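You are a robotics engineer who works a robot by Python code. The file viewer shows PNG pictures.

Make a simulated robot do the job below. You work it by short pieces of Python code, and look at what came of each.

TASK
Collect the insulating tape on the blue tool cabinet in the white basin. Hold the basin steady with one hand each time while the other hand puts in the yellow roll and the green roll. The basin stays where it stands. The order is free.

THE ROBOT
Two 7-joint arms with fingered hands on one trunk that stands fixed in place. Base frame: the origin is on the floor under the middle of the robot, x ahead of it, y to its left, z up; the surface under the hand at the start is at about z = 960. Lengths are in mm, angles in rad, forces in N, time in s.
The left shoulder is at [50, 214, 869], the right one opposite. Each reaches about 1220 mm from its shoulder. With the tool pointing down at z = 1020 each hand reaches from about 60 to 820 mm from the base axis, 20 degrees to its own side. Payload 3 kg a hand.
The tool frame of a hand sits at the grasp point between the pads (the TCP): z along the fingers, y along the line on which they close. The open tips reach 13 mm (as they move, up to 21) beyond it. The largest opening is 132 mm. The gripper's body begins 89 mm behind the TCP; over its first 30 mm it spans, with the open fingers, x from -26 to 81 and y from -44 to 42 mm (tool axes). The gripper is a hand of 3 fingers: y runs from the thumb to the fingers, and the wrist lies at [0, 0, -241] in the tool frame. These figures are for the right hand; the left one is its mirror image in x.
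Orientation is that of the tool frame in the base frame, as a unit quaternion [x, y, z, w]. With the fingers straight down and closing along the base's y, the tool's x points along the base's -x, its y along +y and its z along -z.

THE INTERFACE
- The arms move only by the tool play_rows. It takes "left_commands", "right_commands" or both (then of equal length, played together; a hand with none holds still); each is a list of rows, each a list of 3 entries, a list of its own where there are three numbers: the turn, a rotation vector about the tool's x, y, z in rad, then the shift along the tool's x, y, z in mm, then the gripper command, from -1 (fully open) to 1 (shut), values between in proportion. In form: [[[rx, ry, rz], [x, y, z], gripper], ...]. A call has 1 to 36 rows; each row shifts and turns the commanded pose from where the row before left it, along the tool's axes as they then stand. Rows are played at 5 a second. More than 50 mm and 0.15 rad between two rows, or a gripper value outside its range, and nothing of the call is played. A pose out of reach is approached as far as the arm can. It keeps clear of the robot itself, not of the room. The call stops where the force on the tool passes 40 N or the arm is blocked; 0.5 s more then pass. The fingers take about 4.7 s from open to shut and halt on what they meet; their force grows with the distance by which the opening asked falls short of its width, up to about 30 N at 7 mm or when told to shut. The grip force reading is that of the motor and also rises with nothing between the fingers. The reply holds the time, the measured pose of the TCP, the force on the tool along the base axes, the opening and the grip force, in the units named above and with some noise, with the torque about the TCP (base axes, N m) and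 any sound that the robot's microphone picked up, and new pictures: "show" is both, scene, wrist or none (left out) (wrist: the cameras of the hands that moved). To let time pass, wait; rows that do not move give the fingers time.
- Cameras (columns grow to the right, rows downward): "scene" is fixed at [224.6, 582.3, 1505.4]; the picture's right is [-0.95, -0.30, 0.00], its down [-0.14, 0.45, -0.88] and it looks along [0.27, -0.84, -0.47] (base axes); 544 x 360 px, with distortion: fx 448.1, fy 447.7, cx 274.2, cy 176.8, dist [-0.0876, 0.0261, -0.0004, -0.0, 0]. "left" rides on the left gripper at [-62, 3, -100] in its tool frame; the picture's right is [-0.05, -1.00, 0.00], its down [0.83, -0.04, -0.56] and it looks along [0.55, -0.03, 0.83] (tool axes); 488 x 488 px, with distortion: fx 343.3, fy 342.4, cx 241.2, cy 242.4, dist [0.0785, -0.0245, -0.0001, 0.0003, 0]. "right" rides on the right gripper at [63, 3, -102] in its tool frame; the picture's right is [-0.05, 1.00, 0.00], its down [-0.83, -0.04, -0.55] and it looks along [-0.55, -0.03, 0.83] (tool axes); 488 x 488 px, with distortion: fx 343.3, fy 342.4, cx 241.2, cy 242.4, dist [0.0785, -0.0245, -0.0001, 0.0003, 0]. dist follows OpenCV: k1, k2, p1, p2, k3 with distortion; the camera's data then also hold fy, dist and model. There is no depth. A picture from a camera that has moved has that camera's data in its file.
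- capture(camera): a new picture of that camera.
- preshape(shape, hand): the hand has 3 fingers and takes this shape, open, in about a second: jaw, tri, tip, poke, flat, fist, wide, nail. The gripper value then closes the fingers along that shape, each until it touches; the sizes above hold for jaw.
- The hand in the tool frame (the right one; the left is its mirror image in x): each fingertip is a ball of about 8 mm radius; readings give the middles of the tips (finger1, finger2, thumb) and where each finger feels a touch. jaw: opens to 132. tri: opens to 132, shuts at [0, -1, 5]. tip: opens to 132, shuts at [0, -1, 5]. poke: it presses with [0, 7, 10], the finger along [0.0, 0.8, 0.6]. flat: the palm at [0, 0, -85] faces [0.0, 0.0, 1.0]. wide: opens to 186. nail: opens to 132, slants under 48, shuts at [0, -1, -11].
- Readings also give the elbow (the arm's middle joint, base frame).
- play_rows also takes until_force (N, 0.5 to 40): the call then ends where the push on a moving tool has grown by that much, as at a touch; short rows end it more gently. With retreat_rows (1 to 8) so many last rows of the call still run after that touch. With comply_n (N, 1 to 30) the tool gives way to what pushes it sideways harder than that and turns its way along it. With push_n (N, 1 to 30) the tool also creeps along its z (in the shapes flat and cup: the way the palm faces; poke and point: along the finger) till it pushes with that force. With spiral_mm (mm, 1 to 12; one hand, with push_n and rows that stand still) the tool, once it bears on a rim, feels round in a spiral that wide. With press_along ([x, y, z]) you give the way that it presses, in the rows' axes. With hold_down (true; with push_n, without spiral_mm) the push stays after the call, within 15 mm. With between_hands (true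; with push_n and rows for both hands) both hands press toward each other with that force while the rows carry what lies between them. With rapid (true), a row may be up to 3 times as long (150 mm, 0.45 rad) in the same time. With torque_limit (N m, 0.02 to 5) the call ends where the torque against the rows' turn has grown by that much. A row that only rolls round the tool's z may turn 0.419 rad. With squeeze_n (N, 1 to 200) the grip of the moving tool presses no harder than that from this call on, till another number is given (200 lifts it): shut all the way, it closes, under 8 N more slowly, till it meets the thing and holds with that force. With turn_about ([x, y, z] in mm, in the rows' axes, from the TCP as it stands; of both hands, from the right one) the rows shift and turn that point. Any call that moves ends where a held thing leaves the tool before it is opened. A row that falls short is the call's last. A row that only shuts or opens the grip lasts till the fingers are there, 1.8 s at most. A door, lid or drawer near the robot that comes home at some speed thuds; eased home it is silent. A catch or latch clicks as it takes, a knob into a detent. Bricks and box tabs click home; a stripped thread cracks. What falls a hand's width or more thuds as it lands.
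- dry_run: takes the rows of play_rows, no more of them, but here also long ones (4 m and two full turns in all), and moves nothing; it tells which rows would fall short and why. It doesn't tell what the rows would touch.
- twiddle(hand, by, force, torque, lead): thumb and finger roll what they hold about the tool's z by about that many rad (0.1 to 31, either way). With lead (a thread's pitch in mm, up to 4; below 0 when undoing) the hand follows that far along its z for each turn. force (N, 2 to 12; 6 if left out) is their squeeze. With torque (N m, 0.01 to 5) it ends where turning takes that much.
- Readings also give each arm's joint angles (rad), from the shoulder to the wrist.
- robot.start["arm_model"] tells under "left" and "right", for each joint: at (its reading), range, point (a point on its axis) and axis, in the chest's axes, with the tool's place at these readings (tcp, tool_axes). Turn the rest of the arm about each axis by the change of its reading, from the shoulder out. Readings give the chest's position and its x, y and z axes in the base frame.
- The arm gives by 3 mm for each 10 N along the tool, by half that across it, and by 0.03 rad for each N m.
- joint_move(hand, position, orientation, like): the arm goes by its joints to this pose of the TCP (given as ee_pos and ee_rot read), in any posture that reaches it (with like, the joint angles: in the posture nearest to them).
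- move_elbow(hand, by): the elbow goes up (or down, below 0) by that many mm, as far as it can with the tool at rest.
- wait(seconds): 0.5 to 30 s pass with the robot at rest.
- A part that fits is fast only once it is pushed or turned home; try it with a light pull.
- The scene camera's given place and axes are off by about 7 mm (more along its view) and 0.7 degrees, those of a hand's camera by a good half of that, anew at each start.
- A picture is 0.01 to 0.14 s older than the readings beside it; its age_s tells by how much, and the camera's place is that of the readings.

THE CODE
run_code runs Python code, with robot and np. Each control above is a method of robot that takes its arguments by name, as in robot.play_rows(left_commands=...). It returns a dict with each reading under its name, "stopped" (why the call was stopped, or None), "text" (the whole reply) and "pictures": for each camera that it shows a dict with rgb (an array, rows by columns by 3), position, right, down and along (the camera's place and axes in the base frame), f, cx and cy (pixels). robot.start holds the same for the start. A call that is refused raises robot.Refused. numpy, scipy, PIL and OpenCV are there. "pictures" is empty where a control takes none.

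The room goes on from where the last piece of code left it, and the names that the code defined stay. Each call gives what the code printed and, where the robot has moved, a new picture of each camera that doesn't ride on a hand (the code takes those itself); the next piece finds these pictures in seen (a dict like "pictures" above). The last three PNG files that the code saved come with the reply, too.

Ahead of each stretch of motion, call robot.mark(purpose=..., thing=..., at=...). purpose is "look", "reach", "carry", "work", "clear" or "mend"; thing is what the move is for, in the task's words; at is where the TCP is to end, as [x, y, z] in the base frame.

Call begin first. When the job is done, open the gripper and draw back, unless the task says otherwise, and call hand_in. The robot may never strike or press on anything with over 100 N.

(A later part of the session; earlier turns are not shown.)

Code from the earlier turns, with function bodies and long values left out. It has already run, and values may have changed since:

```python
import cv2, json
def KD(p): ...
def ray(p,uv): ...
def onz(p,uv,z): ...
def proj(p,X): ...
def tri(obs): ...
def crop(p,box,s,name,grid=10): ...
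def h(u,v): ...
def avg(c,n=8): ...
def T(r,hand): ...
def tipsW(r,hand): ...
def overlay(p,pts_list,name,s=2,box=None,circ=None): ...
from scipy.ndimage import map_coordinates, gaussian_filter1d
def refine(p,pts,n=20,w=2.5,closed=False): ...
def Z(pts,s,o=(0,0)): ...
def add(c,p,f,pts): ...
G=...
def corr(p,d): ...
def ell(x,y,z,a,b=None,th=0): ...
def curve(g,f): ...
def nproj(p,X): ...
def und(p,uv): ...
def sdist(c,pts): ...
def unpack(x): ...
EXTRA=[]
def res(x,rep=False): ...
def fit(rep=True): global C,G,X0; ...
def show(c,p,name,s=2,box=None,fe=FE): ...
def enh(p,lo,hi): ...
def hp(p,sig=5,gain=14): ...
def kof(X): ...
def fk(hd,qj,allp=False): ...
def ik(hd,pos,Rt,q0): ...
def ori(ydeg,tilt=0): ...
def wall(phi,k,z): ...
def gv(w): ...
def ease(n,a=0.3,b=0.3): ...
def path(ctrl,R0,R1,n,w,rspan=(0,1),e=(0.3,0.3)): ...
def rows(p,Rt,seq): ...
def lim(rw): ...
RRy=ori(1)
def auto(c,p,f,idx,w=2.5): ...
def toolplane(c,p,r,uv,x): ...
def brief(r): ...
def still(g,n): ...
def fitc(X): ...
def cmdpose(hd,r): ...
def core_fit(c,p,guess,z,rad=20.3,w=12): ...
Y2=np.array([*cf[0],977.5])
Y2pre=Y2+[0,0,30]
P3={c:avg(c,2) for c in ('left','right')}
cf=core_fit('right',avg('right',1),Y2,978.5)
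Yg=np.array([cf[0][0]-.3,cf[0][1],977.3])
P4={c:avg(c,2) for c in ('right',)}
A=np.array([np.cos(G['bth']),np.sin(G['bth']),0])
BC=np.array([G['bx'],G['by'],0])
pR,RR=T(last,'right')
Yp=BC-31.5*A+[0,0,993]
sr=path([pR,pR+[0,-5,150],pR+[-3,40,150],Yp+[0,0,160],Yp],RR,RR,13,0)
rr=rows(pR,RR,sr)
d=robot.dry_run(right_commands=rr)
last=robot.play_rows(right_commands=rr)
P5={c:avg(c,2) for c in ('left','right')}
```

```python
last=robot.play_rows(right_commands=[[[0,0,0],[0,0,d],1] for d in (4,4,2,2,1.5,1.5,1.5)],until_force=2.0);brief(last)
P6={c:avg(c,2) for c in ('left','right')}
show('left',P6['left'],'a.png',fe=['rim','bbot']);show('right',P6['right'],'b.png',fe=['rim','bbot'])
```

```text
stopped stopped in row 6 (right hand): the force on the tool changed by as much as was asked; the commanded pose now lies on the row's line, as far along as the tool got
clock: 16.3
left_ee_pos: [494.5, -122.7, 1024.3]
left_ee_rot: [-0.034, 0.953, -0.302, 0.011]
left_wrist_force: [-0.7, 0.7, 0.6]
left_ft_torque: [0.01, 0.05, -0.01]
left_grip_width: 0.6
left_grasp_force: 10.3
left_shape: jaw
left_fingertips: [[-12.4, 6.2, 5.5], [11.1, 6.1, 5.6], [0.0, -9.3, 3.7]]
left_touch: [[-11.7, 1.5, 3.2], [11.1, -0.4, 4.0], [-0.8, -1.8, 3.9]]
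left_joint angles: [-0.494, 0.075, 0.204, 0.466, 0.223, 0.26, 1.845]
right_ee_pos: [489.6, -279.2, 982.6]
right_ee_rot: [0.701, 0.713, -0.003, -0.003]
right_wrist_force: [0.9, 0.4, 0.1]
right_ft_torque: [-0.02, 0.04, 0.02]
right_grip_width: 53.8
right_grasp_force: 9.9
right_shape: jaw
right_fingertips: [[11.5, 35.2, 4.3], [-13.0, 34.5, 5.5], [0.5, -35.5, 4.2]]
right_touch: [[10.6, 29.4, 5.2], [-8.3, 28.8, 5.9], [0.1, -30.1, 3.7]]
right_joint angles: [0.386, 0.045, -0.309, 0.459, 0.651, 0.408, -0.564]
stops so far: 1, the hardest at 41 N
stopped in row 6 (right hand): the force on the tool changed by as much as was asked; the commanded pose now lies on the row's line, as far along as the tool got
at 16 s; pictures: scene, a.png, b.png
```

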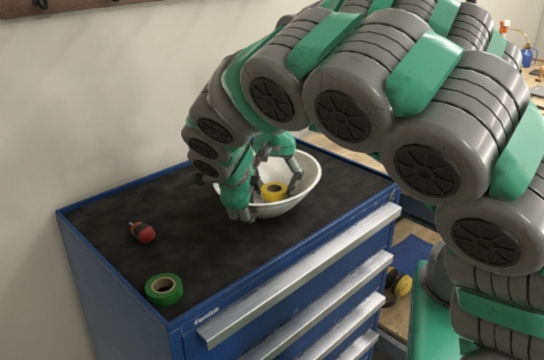

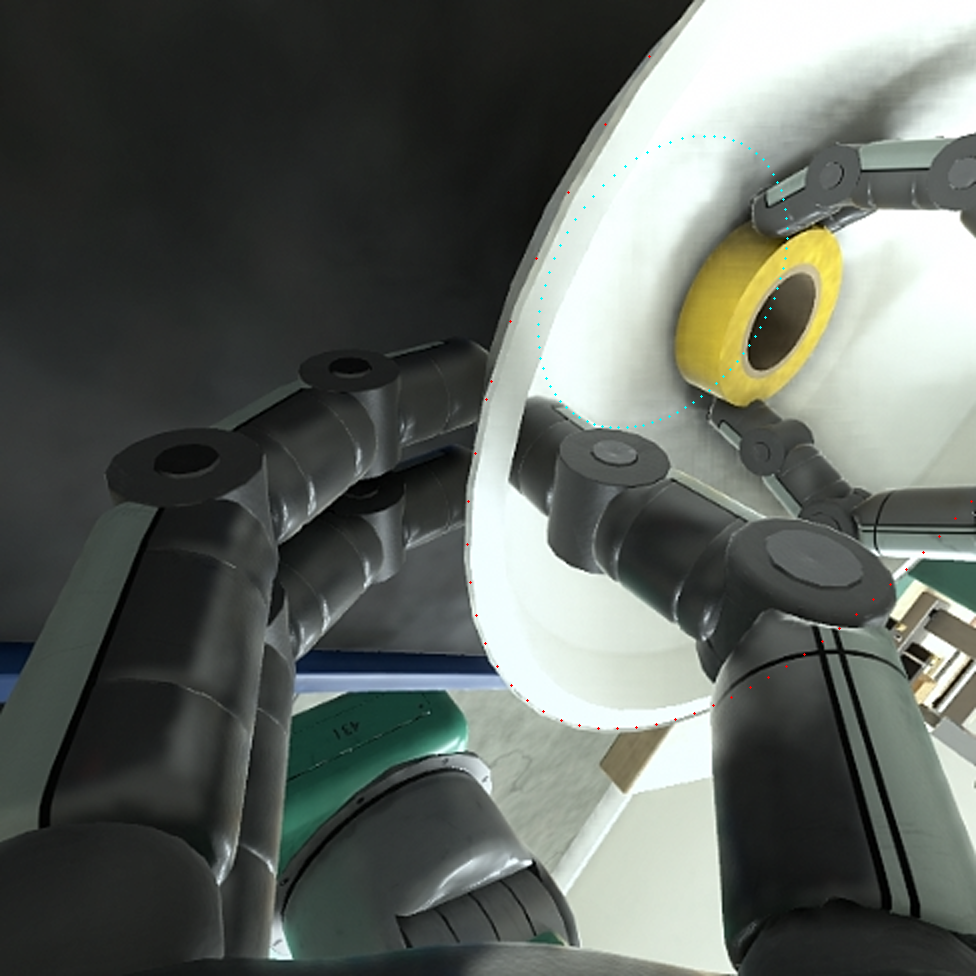

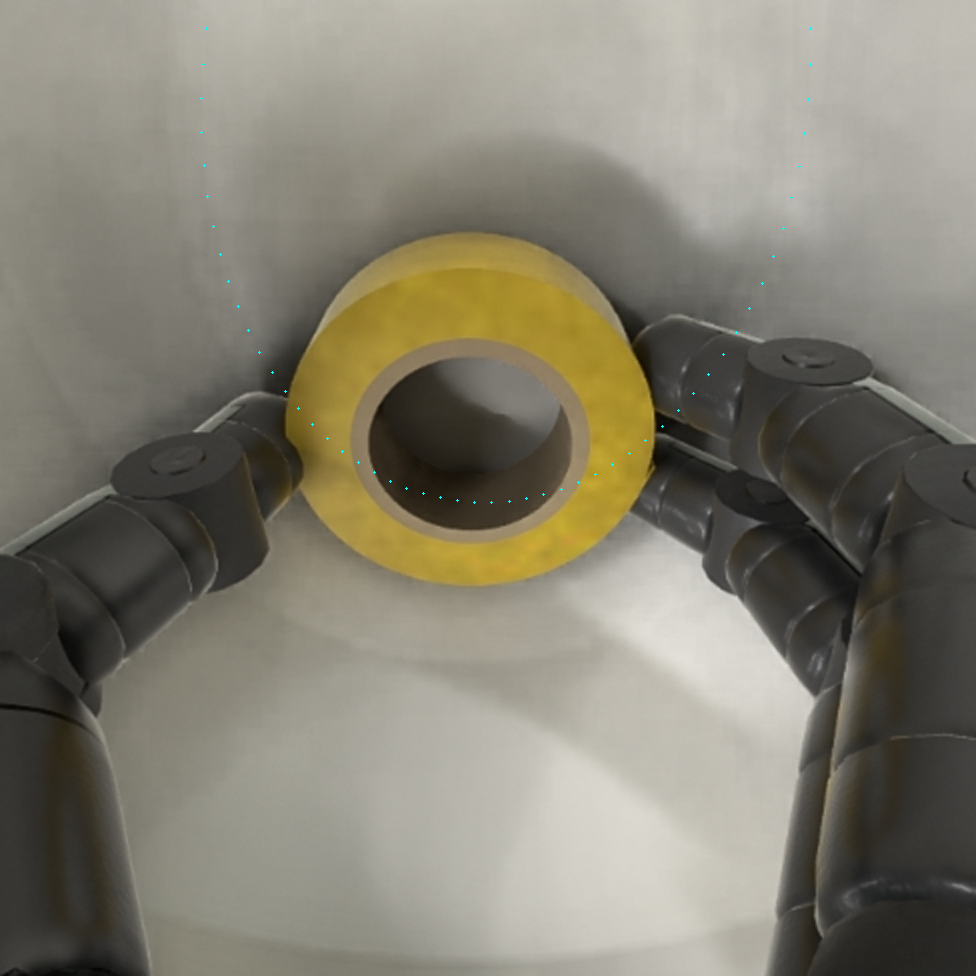

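```python
robot.mark(purpose='clear',thing='yellow roll',at=list(last['right_ee_pos']))
last=robot.play_rows(right_commands=still(gv(66),1));brief(last)
P7={c:avg(c,2) for c in ('left','right')}
show('left',P7['left'],'a.png',fe=['rim']);show('right',P7['right'],'b.png',fe=['rim'])
def plan_swap():
    pL,RL=T(last,'left');pR,RR=T(last,'right')
    sr=path([pR,pR+[0,0,120],pR+[0,0,150],Rpre+[0,30,70],Rpre-45*zR,Rpre],RR,RRh,24,lambda s:68 if s<.35 else 46,rspan=(.12,.97),e=(.15,.25))
    zl=RL.apply([0,0,1])
    sl=[(pL,RL,0)]*4+[(pL,RL,86)]*4+path([pL,pL-110*zl,pL-130*zl+[20,20,0],Gpre+[0,0,90],Gpre],RL,RLg,24,86,rspan=(.14,.96),e=(.12,.22))
    sr=path([pR,pR+[0,0,120],pR+[0,0,150],Rpre+[0,30,70],Rpre-45*zR,Rpre],RR,RRh,len(sl),lambda s:68 if s<.35 else 46,rspan=(.14,.95),e=(.06,.5))
    return sl,sr,rows(pL,RL,sl),rows(pR,RR,sr)
pw,nR,_=wall(180,.875,1021.5);RRh=ori(nR,35);zR=RRh.apply([0,0,1]);Rhold=pw-4.6*zR;Rpre=Rhold-45*zR
RLg=ori(-22);Gpre=np.array([G['gx'],G['gy'],1015.])
sl,sr,rl,rr=plan_swap();print(lim(rl),lim(rr),Rhold,Rpre)
print(robot.dry_run(left_commands=rl,right_commands=rr)['text'])
prof=[(964,.46),(974,.57),(985,.65),(998,.74),(1010,.82),(1022,.885),(1030,.925),(1039,.95),(1039,1.0)]
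zz=np.linspace(0,len(prof)-1,50);BW=np.vstack([ell(G['bx'],G['by'],np.interp(t,range(len(prof)),[p[0] for p in prof]),G['ba']*np.interp(t,range(len(prof)),[p[1] for p in prof]),G['bb']*np.interp(t,range(len(prof)),[p[1] for p in prof]),G['bth']) for t in zz])
from scipy.spatial import cKDTree
BT=cKDTree(BW)
def handpts(w):
    y=w/2+8;ch=[(y,5),(y*.8+19,-14),(y*.5+38,-43)]
    return np.array([(x,a,b) for x in(-12,12) for a,b in ch]+[(0,-a,b) for a,b in ch])
print([int(BT.query(p+r.apply(handpts(w)))[0].min()-9) for p,r,w in sr])
print([int(BT.query(p+r.apply(handpts(min(w,max(0,(i-5)*5.6)))))[0].min()-9) for i,(p,r,w) in enumerate(sl)])
```

```text
stopped None
clock: 18.2
left_ee_pos: [494.4, -123.1, 1024.1]
left_ee_rot: [-0.033, 0.953, -0.302, 0.011]
left_wrist_force: [-0.6, -3.8, 0.0]
left_mean force: [-0.31, -1.48, -0.04]
left_ft_torque: [0.0, 0.02, 0.01]
left_grip_width: 0.6
left_grasp_force: 9.5
left_shape: jaw
left_fingertips: [[-12.4, 6.2, 5.5], [11.1, 6.1, 5.6], [0.0, -9.3, 3.7]]
left_touch: [[-11.8, 1.1, 3.8], [10.6, 0.4, 3.7], [-0.6, -1.4, 3.9]]
left_joint angles: [-0.494, 0.075, 0.204, 0.466, 0.223, 0.26, 1.845]
right_ee_pos: [489.4, -278.0, 984.0]
right_ee_rot: [0.702, 0.713, -0.003, -0.003]
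right_wrist_force: [-0.3, 3.6, 6.8]
right_mean force: [0.31, 1.85, 3.11]
right_ft_torque: [-0.05, 0.0, -0.09]
right_grip_width: 63.9
right_grasp_force: 0.1
right_shape: jaw
right_fingertips: [[12.4, 40.3, 6.0], [-11.4, 38.4, 4.6], [0.2, -40.8, 4.0]]
right_touch: [-, [-16.2, 44.9, 8.0], [-4.9, -45.6, 13.9]]
right_joint angles: [0.386, 0.044, -0.309, 0.457, 0.653, 0.412, -0.56]
stops so far: 1, the hardest at 41 N
(np.float64(0.127), np.float64(15.4)) (np.float64(0.097), np.float64(11.5)) [ 476.43 -370.95 1025.27] [ 472.75 -396.5  1062.13]
every row is in reach
left fingertips at the last pose, as now bent (base frame): [[575.0, 72.0, 1011.0], [583.0, 94.0, 1011.0], [564.0, 89.0, 1012.0]]
right fingertips at the last pose, as now bent (base frame): [[480.0, -430.0, 1033.0], [457.0, -424.0, 1034.0], [478.0, -362.0, 1080.0]]
[4, 11, 19, 26, 32, 37, 40, 44, 48, 59, 62, 62, 60, 57, 53, 50, 47, 45, 43, 41, 39, 38, 37, 35, 34, 32, 30, 28, 27, 25, 25, 25]
[0, 0, 0, 0, 0, 0, 2, 4, 7, 10, 10, 18, 30, 42, 53, 64, 74, 83, 93, 102, 112, 124, 136, 149, 162, 175, 180, 179, 178, 179, 179, 179]
at 18 s; pictures: scene, a.png, b.png
```

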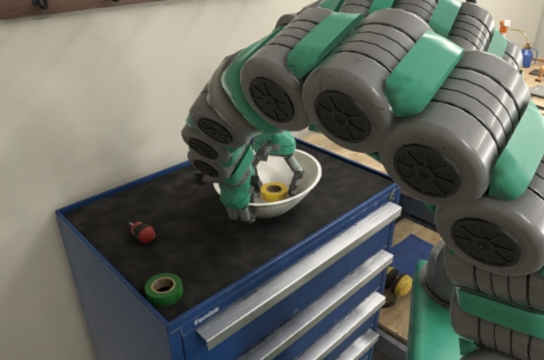

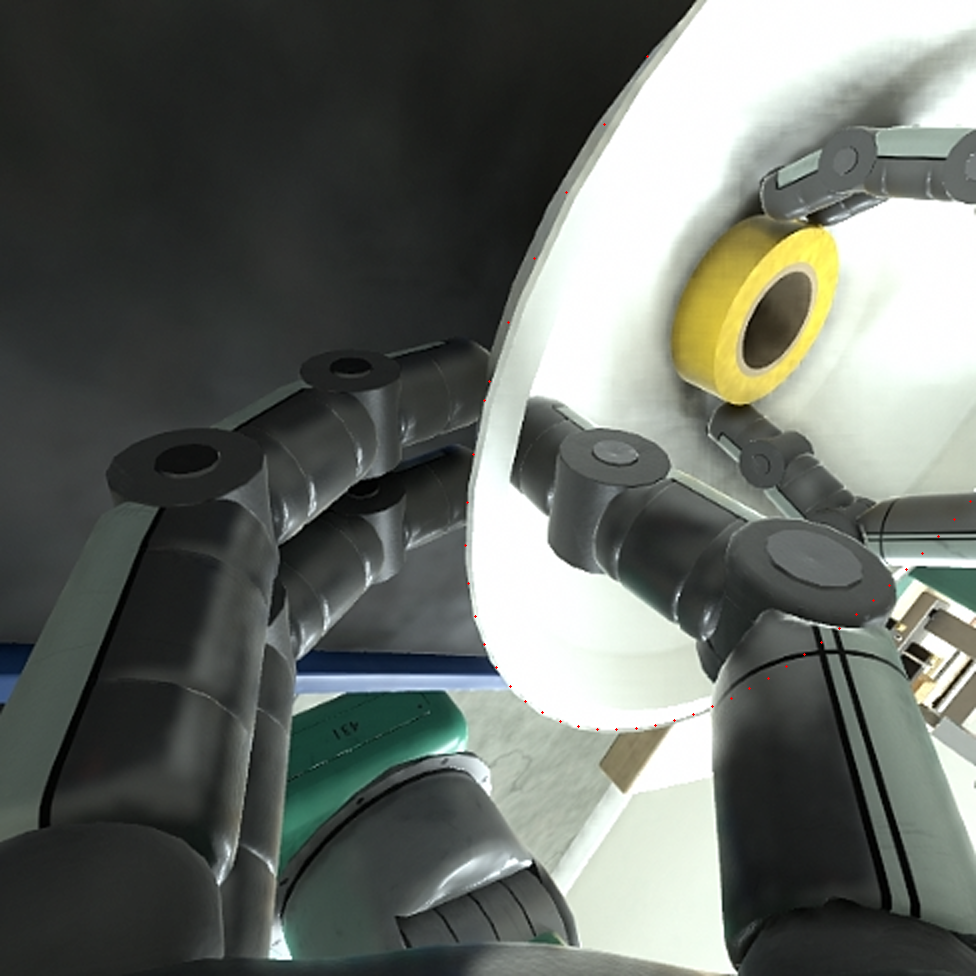

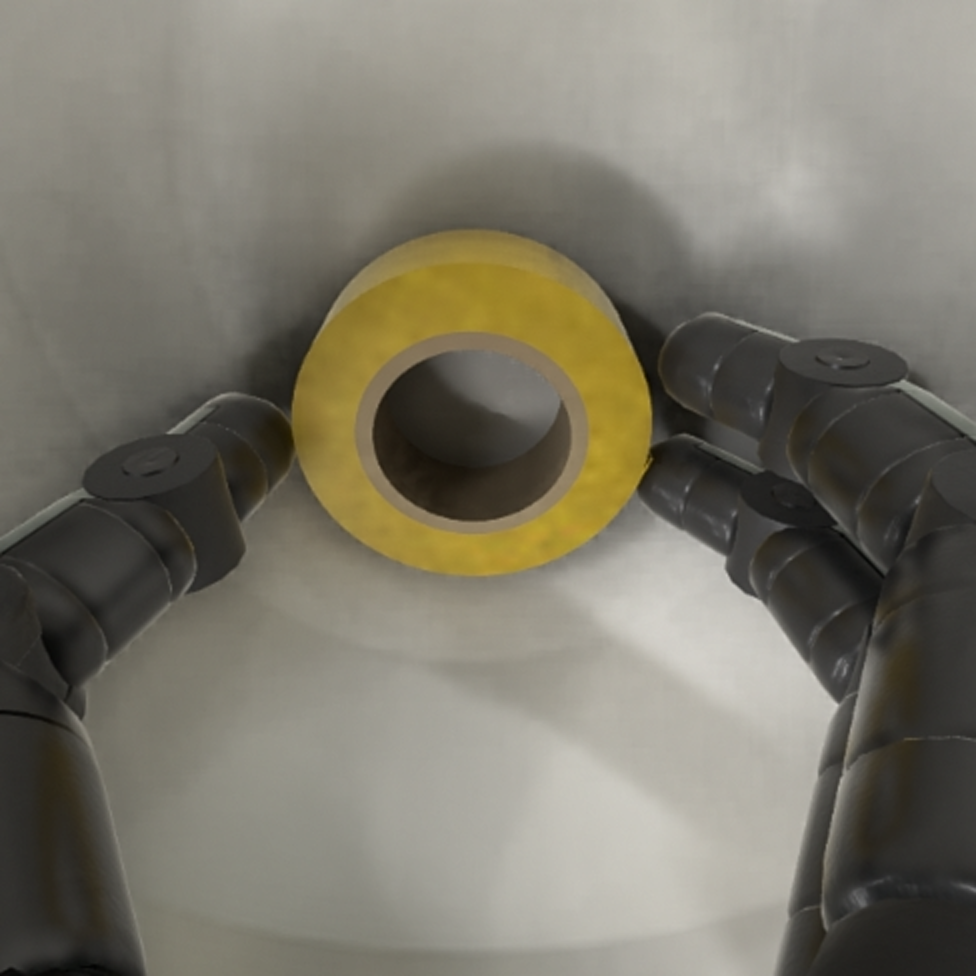

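```python
pL,RL=T(last,'left');pR,RR=T(last,'right');zl=RL.apply([0,0,1]);pR=pR+[0,-.5,-1.5]
sl=[(pL,RL,0)]*4+[(pL,RL,40)]*3+path([pL,pL-110*zl,pL-130*zl+[20,20,0],Gpre+[0,0,90],Gpre],RL,RLg,22,86,rspan=(.14,.96),e=(.12,.22))
sr=path([pR,pR+[0,0,120],pR+[0,0,150],Rpre+[0,30,70],Rpre-45*zR,Rpre],RR,RRh,len(sl),lambda s:66 if s<.3 else 46,rspan=(.14,.95),e=(.06,.5))
rl,rr=rows(pL,RL,sl),rows(pR,RR,sr);print(lim(rl),lim(rr))
assert 'every row is in reach' in robot.dry_run(left_commands=rl,right_commands=rr)['text']
robot.mark(purpose='reach',thing='white basin (right hand) and green roll (left hand)',at=Rhold.tolist())
last=robot.play_rows(left_commands=rl,right_commands=rr);brief(last)
S8=last;P8={c:avg(c,3) for c in ('left','right')}
show('left',P8['left'],'a.png');show('right',P8['right'],'b.png',fe=['rim','bbot','front','rightedge'])
```

```text
(np.float64(0.139), np.float64(16.8)) (np.float64(0.107), np.float64(12.6))
stopped None
clock: 24.3
left_ee_pos: [573.5, 86.2, 1014.8]
left_ee_rot: [0.83, 0.558, 0.0, -0.001]
left_wrist_force: [0.9, -1.0, -0.1]
left_ft_torque: [0.02, 0.02, 0.01]
left_grip_width: 84.8
left_grasp_force: 0.0
left_shape: jaw
left_fingertips: [[-11.1, 51.0, 4.8], [11.9, 51.7, 5.4], [0.7, -51.1, 3.7]]
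left_joint angles: [-0.532, 0.119, 0.244, 0.346, -0.468, 0.463, 0.054]
right_ee_pos: [472.6, -396.0, 1062.0]
right_ee_rot: [0.952, -0.068, 0.021, -0.297]
right_wrist_force: [-0.2, 0.5, 0.6]
right_ft_torque: [0.0, -0.01, -0.02]
right_grip_width: 45.4
right_grasp_force: 0.1
right_shape: jaw
right_fingertips: [[12.2, 30.8, 5.7], [-12.8, 31.2, 5.1], [-0.3, -31.9, 4.4]]
right_joint angles: [0.948, 0.117, -0.155, 0.356, 0.731, 0.593, 0.81]
stops so far: 1, the hardest at 41 N
at 24 s; pictures: scene, a.png, b.png
```

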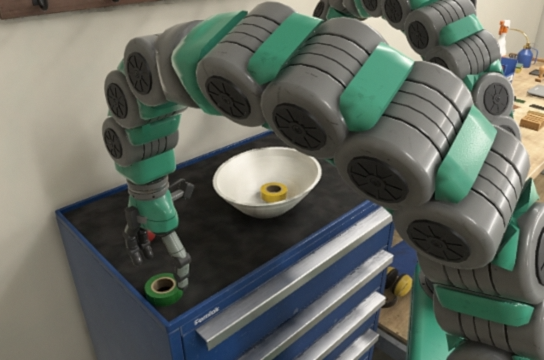

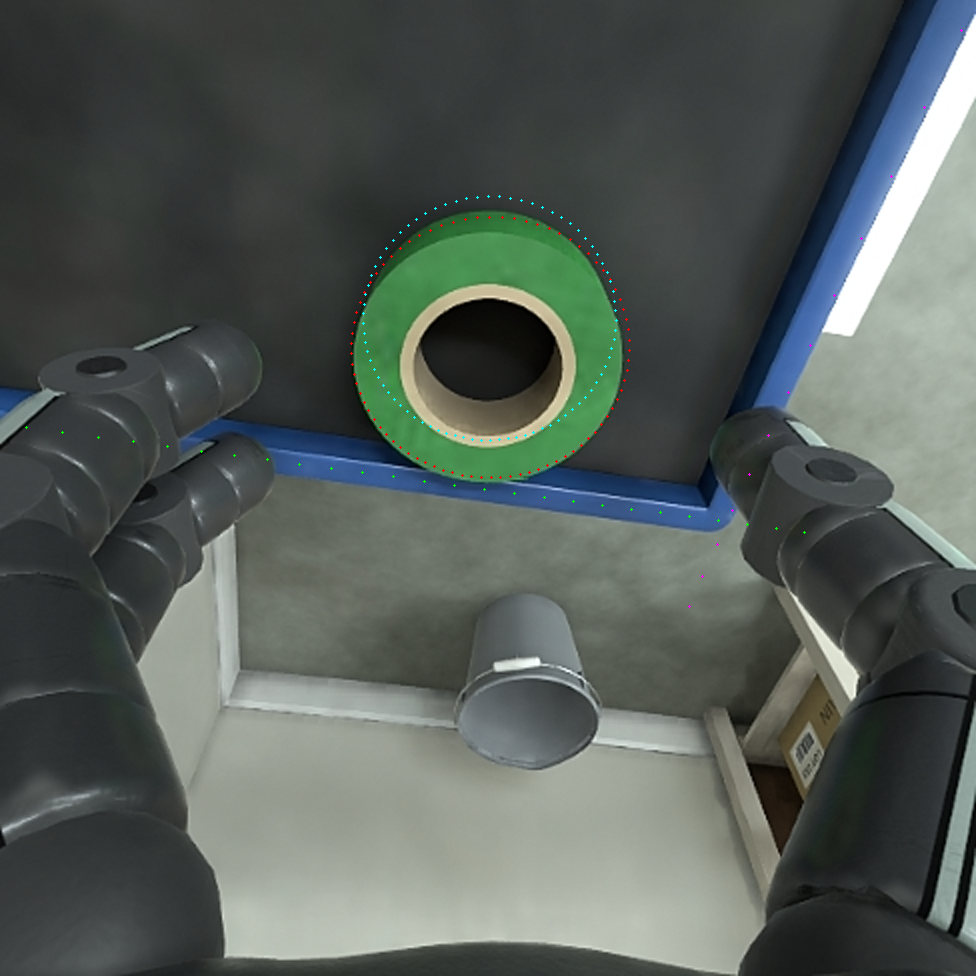

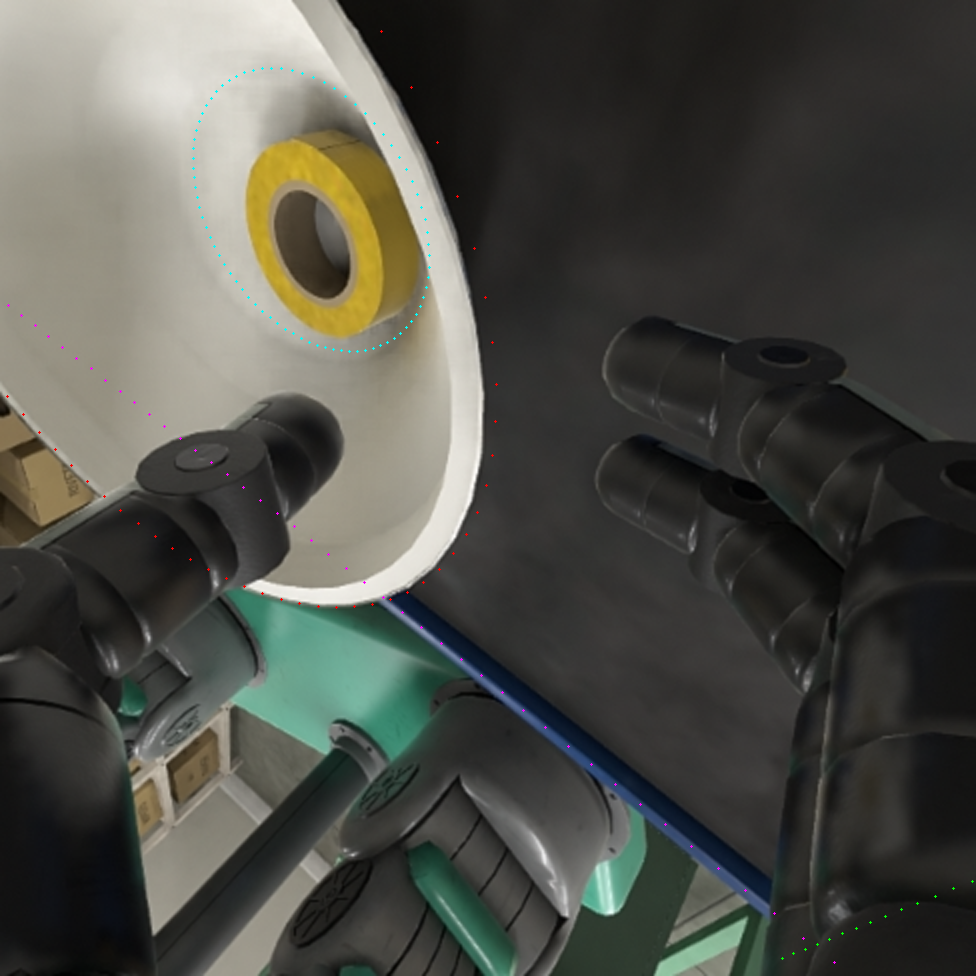

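```python
l8,r8=P8['left'],P8['right']
rim8=refine(r8,Z([(340,8),(385,80),(425,155),(460,240),(480,340),(484,420),(472,500),(440,565),(390,598),(330,606),(260,588)],2),30,2.5)
add('right',r8,'rim',rim8)
add('right',r8,'rim',refine(r8,Z([(4,394),(50,448),(95,494)],2),5,2))
add('left',l8,'gtop',refine(l8,Z([(488,232),(570,258),(617,325),(612,410),(560,465),(490,481),(415,462),(363,400),(360,325),(405,260)],2),24,2,True))
add('left',l8,'gcore',refine(l8,Z([(488,284),(550,307),(577,366),(552,423),(488,447),(424,422),(399,366),(425,308)],2),24,2,True))
add('left',l8,'gbot',refine(l8,Z([(420,229),(455,215),(490,210),(525,215),(560,231)],2),8,2))
add('left',l8,'leftedge',refine(l8,Z([(285,475),(500,504),(700,530)],2),8,2))
add('left',l8,'front',refine(l8,Z([(965,40),(880,222),(795,395)],2),8,3))
EXTRA.append(lambda g:(g['z0']+g['yh']-979)/1.0)
fit(False)
print(core_fit('left',l8,[573,87],G['z0']+G['gh']))
print('yellow',[fitc(onz(corr(r8,C['right']),refine(r8,Z([(296,181),(335,205),(357,262),(332,306),(292,283),(268,225)],2),16,2,True),z)) for z in (980,983,986)])
show('left',l8,'a.png');show('right',r8,'b.png',fe=['rim','bbot','front'])
```

```text
{'scene': array([  3.25,  -1.47,   0.99, -10.63,   3.08,  -6.6 ]), 'left': array([ -0.7 ,   0.05, -12.42, -12.26,  -0.68, -11.42]), 'right': array([ 1.91,  1.88,  0.34, -4.63,  6.98, -6.97])}
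z0 958.57±1.0, zl 966.92±1.0, yaw -0.49±0.0, uf 388.12±0.6, ub 849.68±1.4, vl 391.40±1.0, vr -291.26±1.4, bx 494.67±0.3, by -245.91±0.2, ba 139.06±0.3, bb 112.42±0.3, bth 1.41±0.0, bz 1038.99±0.4, bk 0.44±0.0, yx 445.12±0.3, yy -495.72±0.4, yr 31.24±0.2, yh 19.47±0.9, gx 574.03±0.4, gy 87.30±0.4, gr 31.48±0.2, gh 18.86±0.7, gc 20.72±0.2, tr 8.67±0.3
(array([574.09,  87.34]), np.float64(20.883436409122904), np.float64(0.06553821141027513), 48)
yellow [(array([ 490.16, -273.68]), np.float64(20.61980868834232), np.float64(0.03969396768858233)), (array([ 490.8 , -277.22]), np.float64(20.241219333752614), np.float64(0.03896516783228902)), (array([ 491.43, -280.77]), np.float64(19.862629979144234), np.float64(0.03823636797600939))]
at 24 s; pictures: a.png, b.png
```

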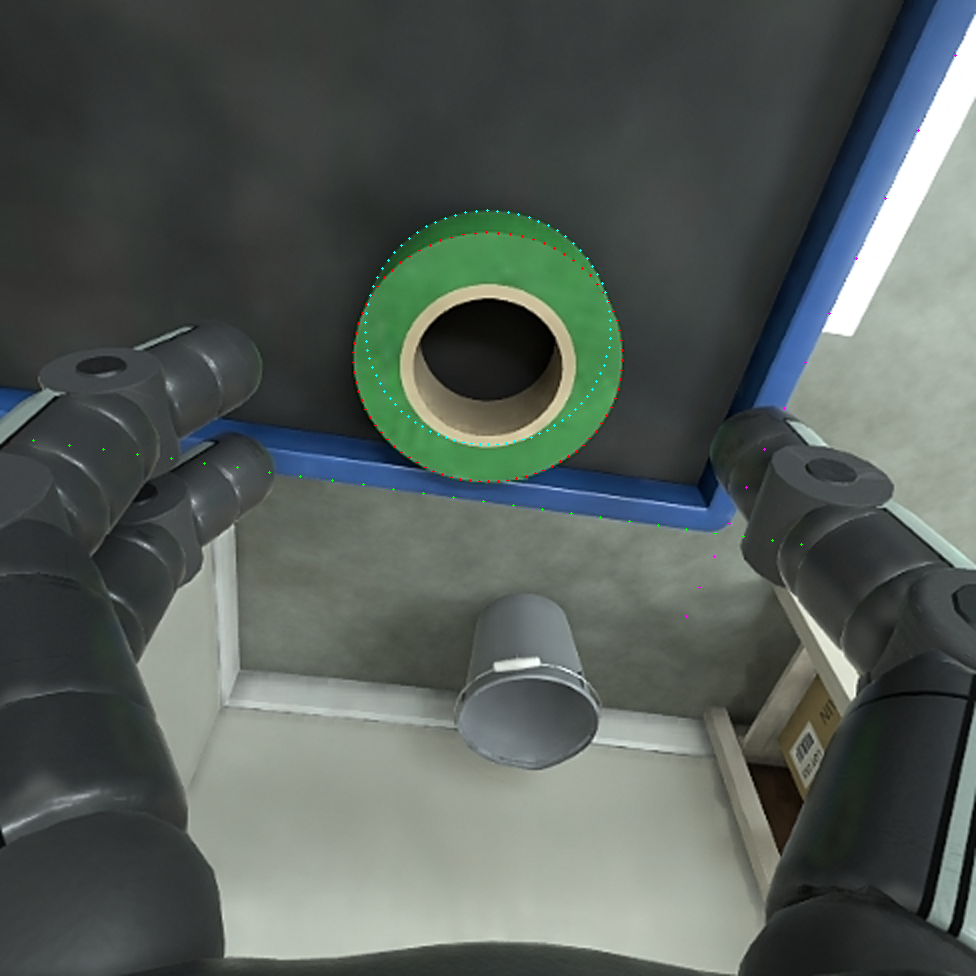

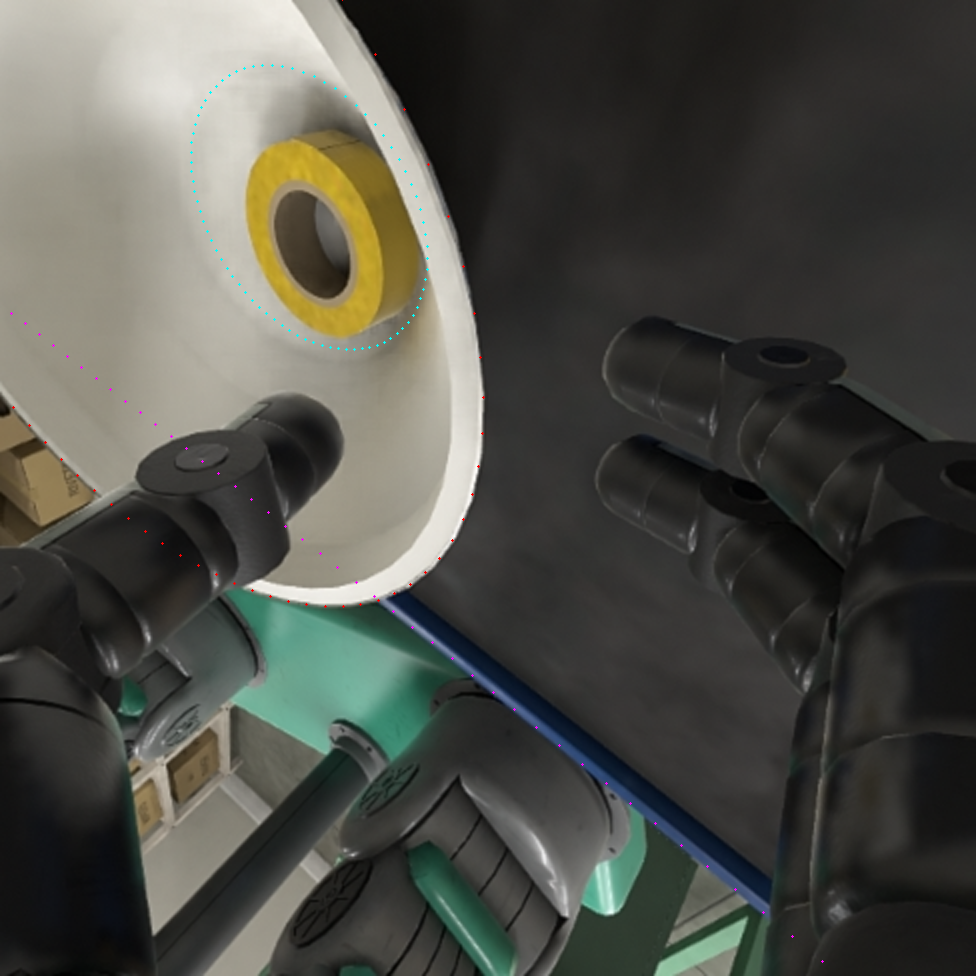

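```python
pL,RL=T(last,'left');pR,RR=T(last,'right')
cf=core_fit('left',avg('left',1),[574,87],977.5);assert np.linalg.norm(cf[0]-[574,87.3])<2.5
pw,nR,_=wall(180,.878,1022);RRh=ori(nR,35);zR=RRh.apply([0,0,1]);Rhold=pw-4.6*zR
Gg=np.array([574.0,87.3,977.3])
sl=path([pL,Gg],RL,RLg,7,lambda s:86-8*s);sr=path([pR,Rhold],RR,RRh,7,lambda s:46-22*s)
robot.mark(purpose='reach',thing='white basin (right hand) and green roll (left hand)',at=Rhold.tolist())
last=robot.play_rows(left_commands=rows(pL,RL,sl),right_commands=rows(pR,RR,sr),until_force=6);brief(last)
ok=last['stopped'] is None and np.linalg.norm(last['left_wrist_force'])<3 and np.linalg.norm(last['right_wrist_force'])<3
try:
    cf=core_fit('left',avg('left',1),[574,87],977.5);print(cf);ok=ok and np.linalg.norm(cf[0]-Gg[:2])<4
except Exception as e: print(e);ok=False
if ok:
    last=robot.play_rows(left_commands=still(1,1),right_commands=still(1,1),squeeze_n=10);brief(last)
S9=last;P9={c:avg(c,2) for c in ('left','right')}
show('left',P9['left'],'a.png');show('right',P9['right'],'b.png',fe=['rim','bbot','front'])
```

```text
stopped None
clock: 26.8
left_ee_pos: [572.4, 87.8, 977.8]
left_ee_rot: [0.827, 0.562, 0.0, 0.0]
left_wrist_force: [-0.2, 0.0, 0.1]
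left_ft_torque: [-0.03, 0.02, 0.03]
left_grip_width: 78.6
left_grasp_force: 0.2
left_shape: jaw
left_fingertips: [[-11.7, 47.5, 5.0], [12.3, 46.7, 4.7], [0.0, -47.9, 4.1]]
left_joint angles: [-0.499, 0.127, 0.244, 0.37, -0.473, 0.424, 0.077]
right_ee_pos: [474.2, -369.5, 1026.0]
right_ee_rot: [0.95, -0.077, 0.022, -0.302]
right_wrist_force: [-0.1, -0.3, -1.4]
right_ft_torque: [-0.03, 0.0, 0.02]
right_grip_width: 25.0
right_grasp_force: 0.0
right_shape: jaw
right_fingertips: [[11.9, 20.6, 5.1], [-11.9, 20.5, 6.2], [0.4, -20.5, 4.5]]
right_joint angles: [0.883, 0.112, -0.155, 0.4, 0.757, 0.548, 0.775]
stops so far: 1, the hardest at 41 N
(array([574.13,  87.6 ]), np.float64(20.975134057272616), np.float64(0.07464518254910196), 48)
stopped None
clock: 28.5
left_ee_pos: [572.6, 87.7, 977.8]
left_ee_rot: [0.827, 0.562, 0.0, 0.0]
left_wrist_force: [0.7, 0.6, -0.5]
left_mean force: [0.01, -0.1, -0.14]
left_ft_torque: [0.01, 0.0, 0.02]
left_grip_width: 54.3
left_grasp_force: 10.0
left_shape: jaw
left_fingertips: [[-12.3, 33.6, 4.5], [12.9, 35.7, 4.9], [-0.2, -37.4, 4.2]]
left_touch: [[-9.8, 29.5, 5.4], [11.2, 28.4, 5.3], [0.6, -30.1, 3.8]]
left_joint angles: [-0.499, 0.127, 0.244, 0.37, -0.473, 0.424, 0.077]
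right_ee_pos: [474.3, -369.6, 1025.9]
right_ee_rot: [0.95, -0.08, 0.023, -0.302]
right_wrist_force: [-0.1, 0.8, 0.0]
right_mean force: [-0.12, -0.01, 0.18]
right_ft_torque: [-0.02, -0.01, 0.04]
right_grip_width: 0.0
right_grasp_force: 10.0
right_shape: jaw
right_fingertips: [[12.2, 5.9, 5.5], [-11.5, 4.6, 4.0], [-0.6, -7.2, 3.7]]
right_touch: [[9.3, 0.7, 4.1], [-10.4, 0.7, 3.4], [0.4, -1.8, 3.6]]
right_joint angles: [0.883, 0.11, -0.155, 0.401, 0.759, 0.546, 0.78]
stops so far: 1, the hardest at 41 N
at 29 s; pictures: scene, a.png, b.png
```

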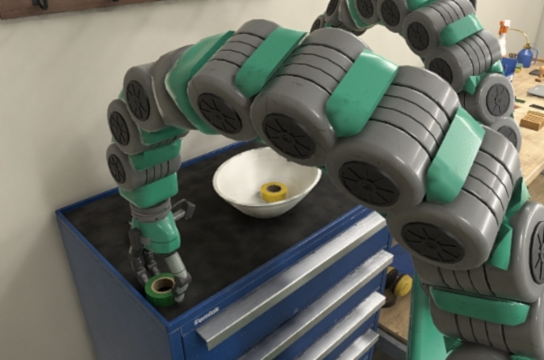

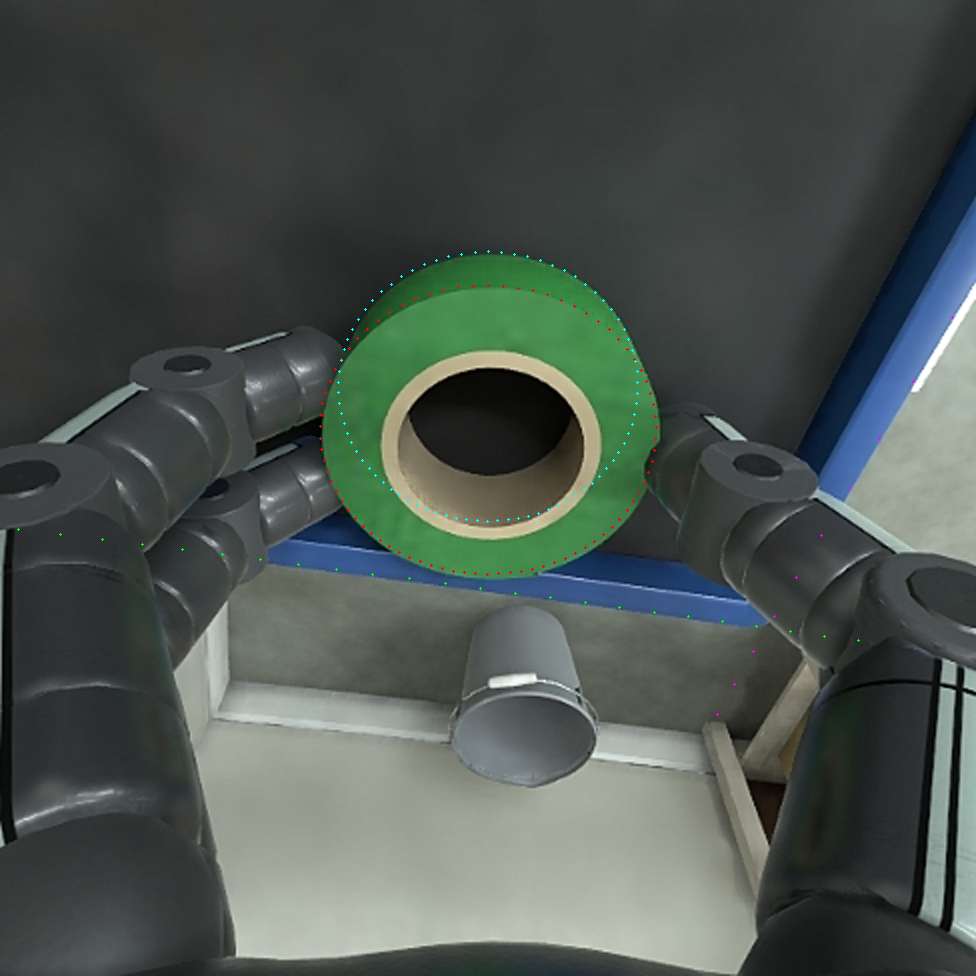

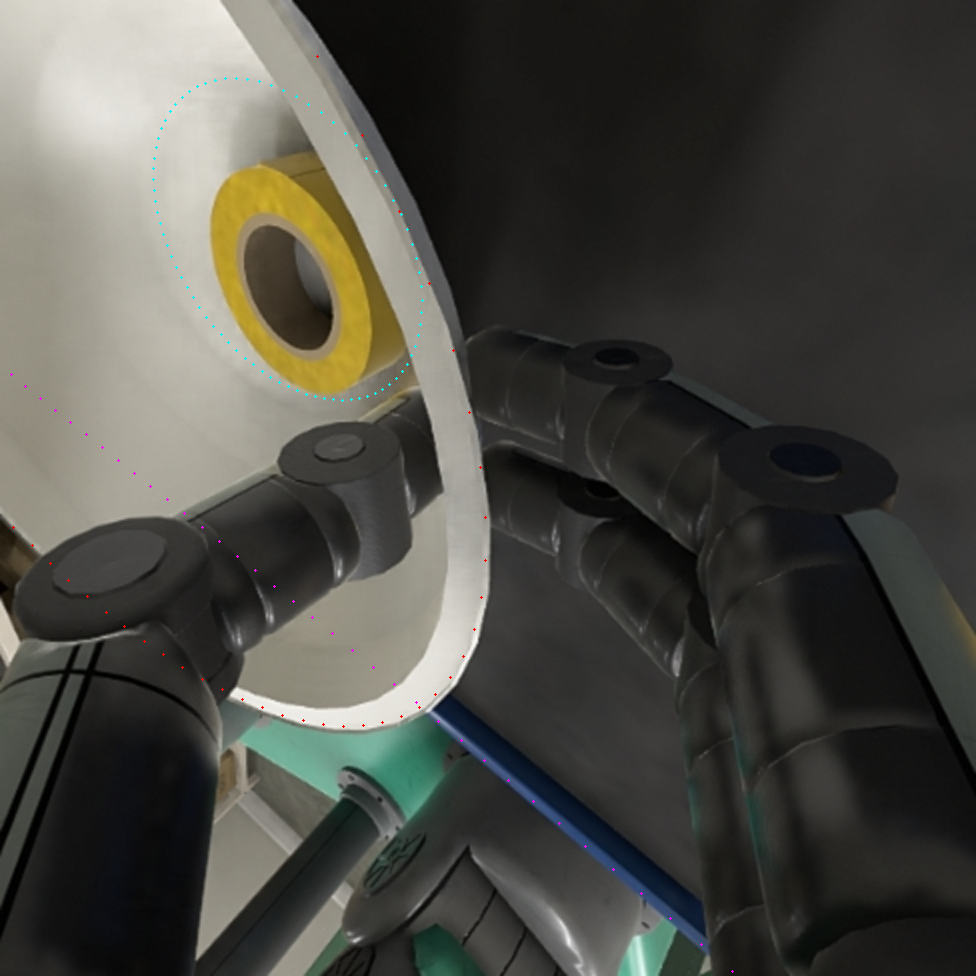

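```python
pL,RL=T(last,'left');RLp=ori(-18);Gp=np.array([499.0,-214.5,1005])
sl=path([pL,pL+[0,-5,130],pL+[-30,-130,130],Gp+[0,0,165],Gp],RL,RLp,15,0,e=(.25,.28))
print(np.array([x[0] for x in sl]).round());rl=rows(pL,RL,sl);print(lim(rl));d=robot.dry_run(left_commands=rl);print(d['text'])
assert 'every row is in reach' in d['text']
assert all(p[2]>1075 for p,_,_ in sl if -150<p[1]<-72)
robot.mark(purpose='carry',thing='green roll',at=[499,-214.5,983])
last=robot.play_rows(left_commands=rl);brief(last)
P10={c:avg(c,2) for c in ('left','right')};S10=last
show('left',P10['left'],'a.png',fe=['rim','bbot']);show('right',P10['right'],'b.png',fe=['rim','bbot'])
```

```text
[[ 573.   87.  983.]
 [ 572.   85.  999.]
 [ 571.   78. 1025.]
 [ 566.   58. 1056.]
 [ 559.   26. 1080.]
 [ 550.   -9. 1097.]
 [ 541.  -47. 1107.]
 [ 531.  -86. 1112.]
 [ 521. -125. 1111.]
 [ 512. -163. 1101.]
 [ 504. -194. 1077.]
 [ 500. -209. 1048.]
 [ 499. -214. 1024.]
 [ 499. -214. 1010.]
 [ 499. -214. 1005.]]
(np.float64(0.006), np.float64(40.3))
every row is in reach
left fingertips at the last pose, as now bent (base frame): [[528.0, -237.0, 1001.0], [536.0, -215.0, 1001.0], [464.0, -204.0, 1002.0]]
stopped None
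clock: 31.9
left_ee_pos: [498.6, -212.8, 1006.0]
left_ee_rot: [0.81, 0.586, -0.001, 0.0]
left_wrist_force: [0.7, 0.3, -0.5]
left_ft_torque: [0.0, 0.0, 0.01]
left_grip_width: 53.8
left_grasp_force: 10.0
left_shape: jaw
left_fingertips: [[-12.3, 33.6, 4.5], [12.9, 35.7, 4.9], [-0.2, -37.4, 4.2]]
left_touch: [[-8.6, 28.8, 4.9], [10.9, 28.2, 4.6], [0.4, -29.9, 3.7]]
left_joint angles: [-0.831, 0.208, 0.052, 0.262, -0.082, 0.489, 0.461]
right_ee_pos: [474.3, -369.7, 1025.9]
right_ee_rot: [0.95, -0.08, 0.023, -0.302]
right_wrist_force: [1.0, -0.1, -0.3]
right_ft_torque: [-0.01, -0.02, -0.02]
right_grip_width: 0.0
right_grasp_force: 9.8
right_shape: jaw
right_fingertips: [[12.2, 5.9, 5.5], [-11.5, 4.6, 4.0], [-0.6, -7.2, 3.7]]
right_touch: [[10.0, 0.6, 3.8], [-10.1, -0.7, 4.3], [0.3, -0.4, 4.6]]
right_joint angles: [0.883, 0.11, -0.155, 0.401, 0.757, 0.546, 0.78]
stops so far: 1, the hardest at 41 N
at 32 s; pictures: scene, a.png, b.png
```

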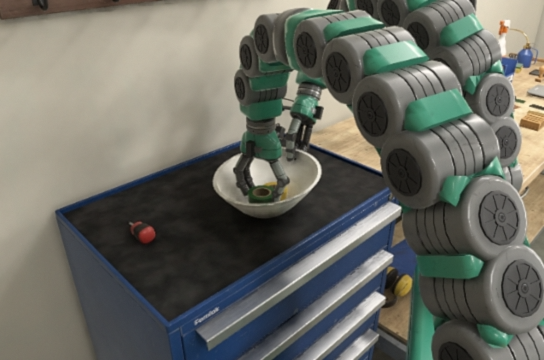

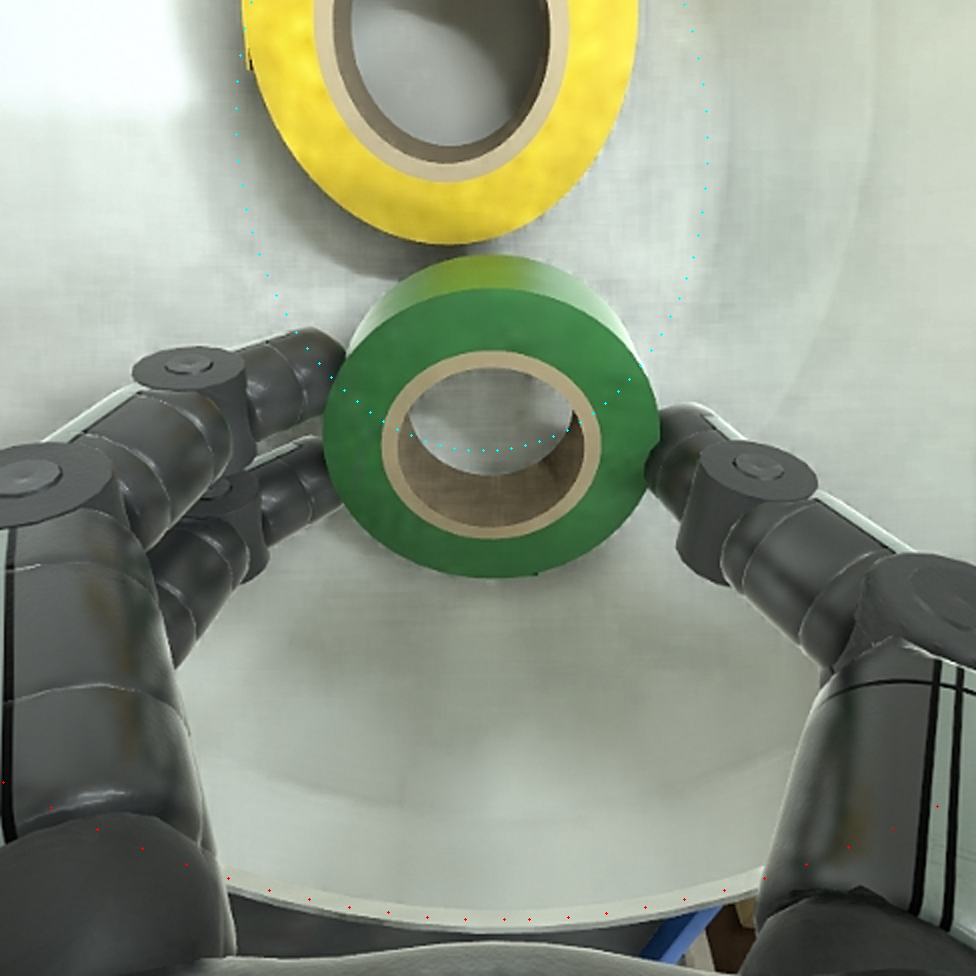

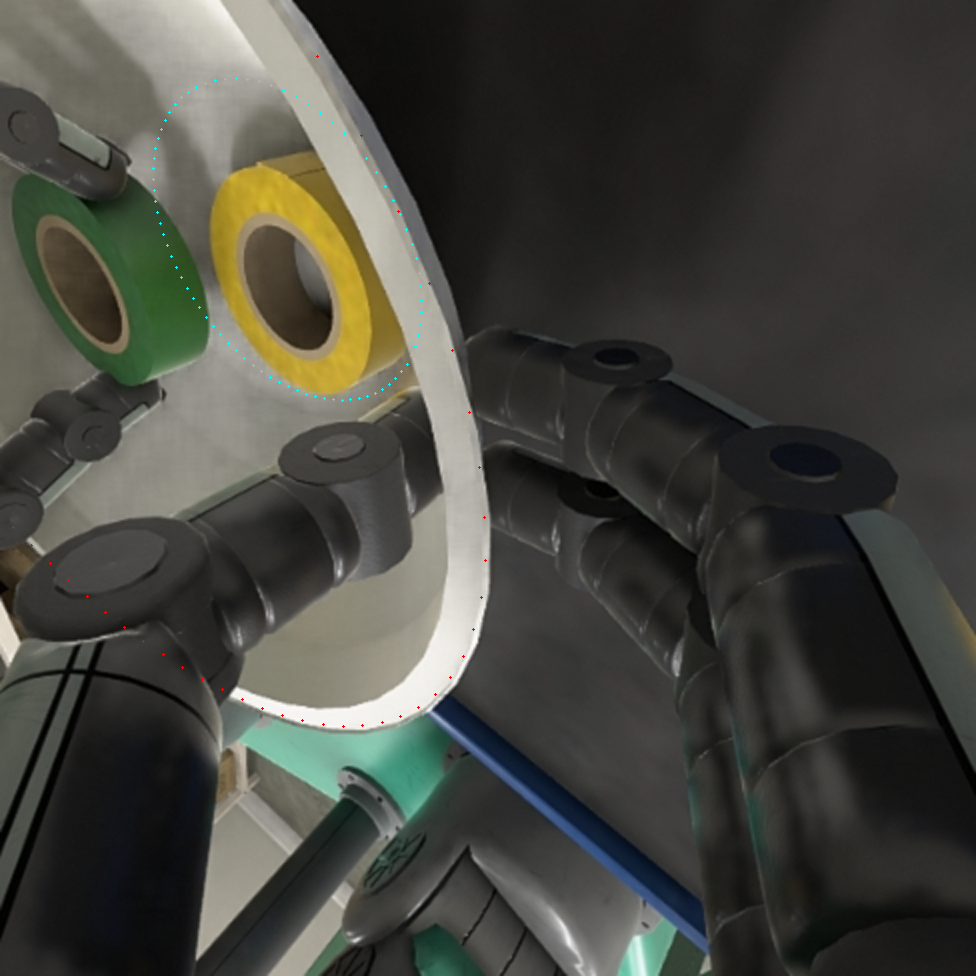

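```python
last=robot.play_rows(left_commands=[[[0,0,0],[0,0,d],1] for d in (4,5,5,4,2.5,2,1.5,1.5,1.5)],until_force=2.0);brief(last)
P11={c:avg(c,2) for c in ('left','right')}
show('left',P11['left'],'a.png',fe=['rim']);show('right',P11['right'],'b.png',fe=['rim'])
```

```text
stopped stopped in row 9 (left hand): the force on the tool changed by as much as was asked; the commanded pose now lies on the row's line, as far along as the tool got
clock: 34.2
left_ee_pos: [498.9, -215.6, 980.3]
left_ee_rot: [0.81, 0.586, -0.001, 0.0]
left_wrist_force: [-0.1, 0.7, 0.3]
left_ft_torque: [-0.01, -0.01, 0.0]
left_grip_width: 53.8
left_grasp_force: 9.6
left_shape: jaw
left_fingertips: [[-12.3, 33.6, 4.5], [12.9, 35.7, 4.9], [-0.2, -37.4, 4.2]]
left_touch: [[-8.6, 28.7, 4.3], [10.2, 28.7, 4.7], [1.2, -31.3, 3.6]]
left_joint angles: [-0.869, 0.211, 0.082, 0.278, -0.131, 0.466, 0.476]
right_ee_pos: [474.2, -369.7, 1025.6]
right_ee_rot: [0.95, -0.08, 0.023, -0.302]
right_wrist_force: [-0.6, -0.4, 0.3]
right_ft_torque: [-0.01, 0.01, 0.03]
right_grip_width: 0.0
right_grasp_force: 9.9
right_shape: jaw
right_fingertips: [[12.2, 5.9, 5.5], [-11.5, 4.6, 4.0], [-0.6, -7.2, 3.7]]
right_touch: [[10.4, 0.2, 4.0], [-9.9, 1.1, 3.9], [0.6, -1.0, 3.5]]
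right_joint angles: [0.881, 0.11, -0.155, 0.401, 0.757, 0.546, 0.778]
stops so far: 1, the hardest at 41 N
stopped in row 9 (left hand): the force on the tool changed by as much as was asked; the commanded pose now lies on the row's line, as far along as the tool got
at 34 s; pictures: scene, a.png, b.png
```

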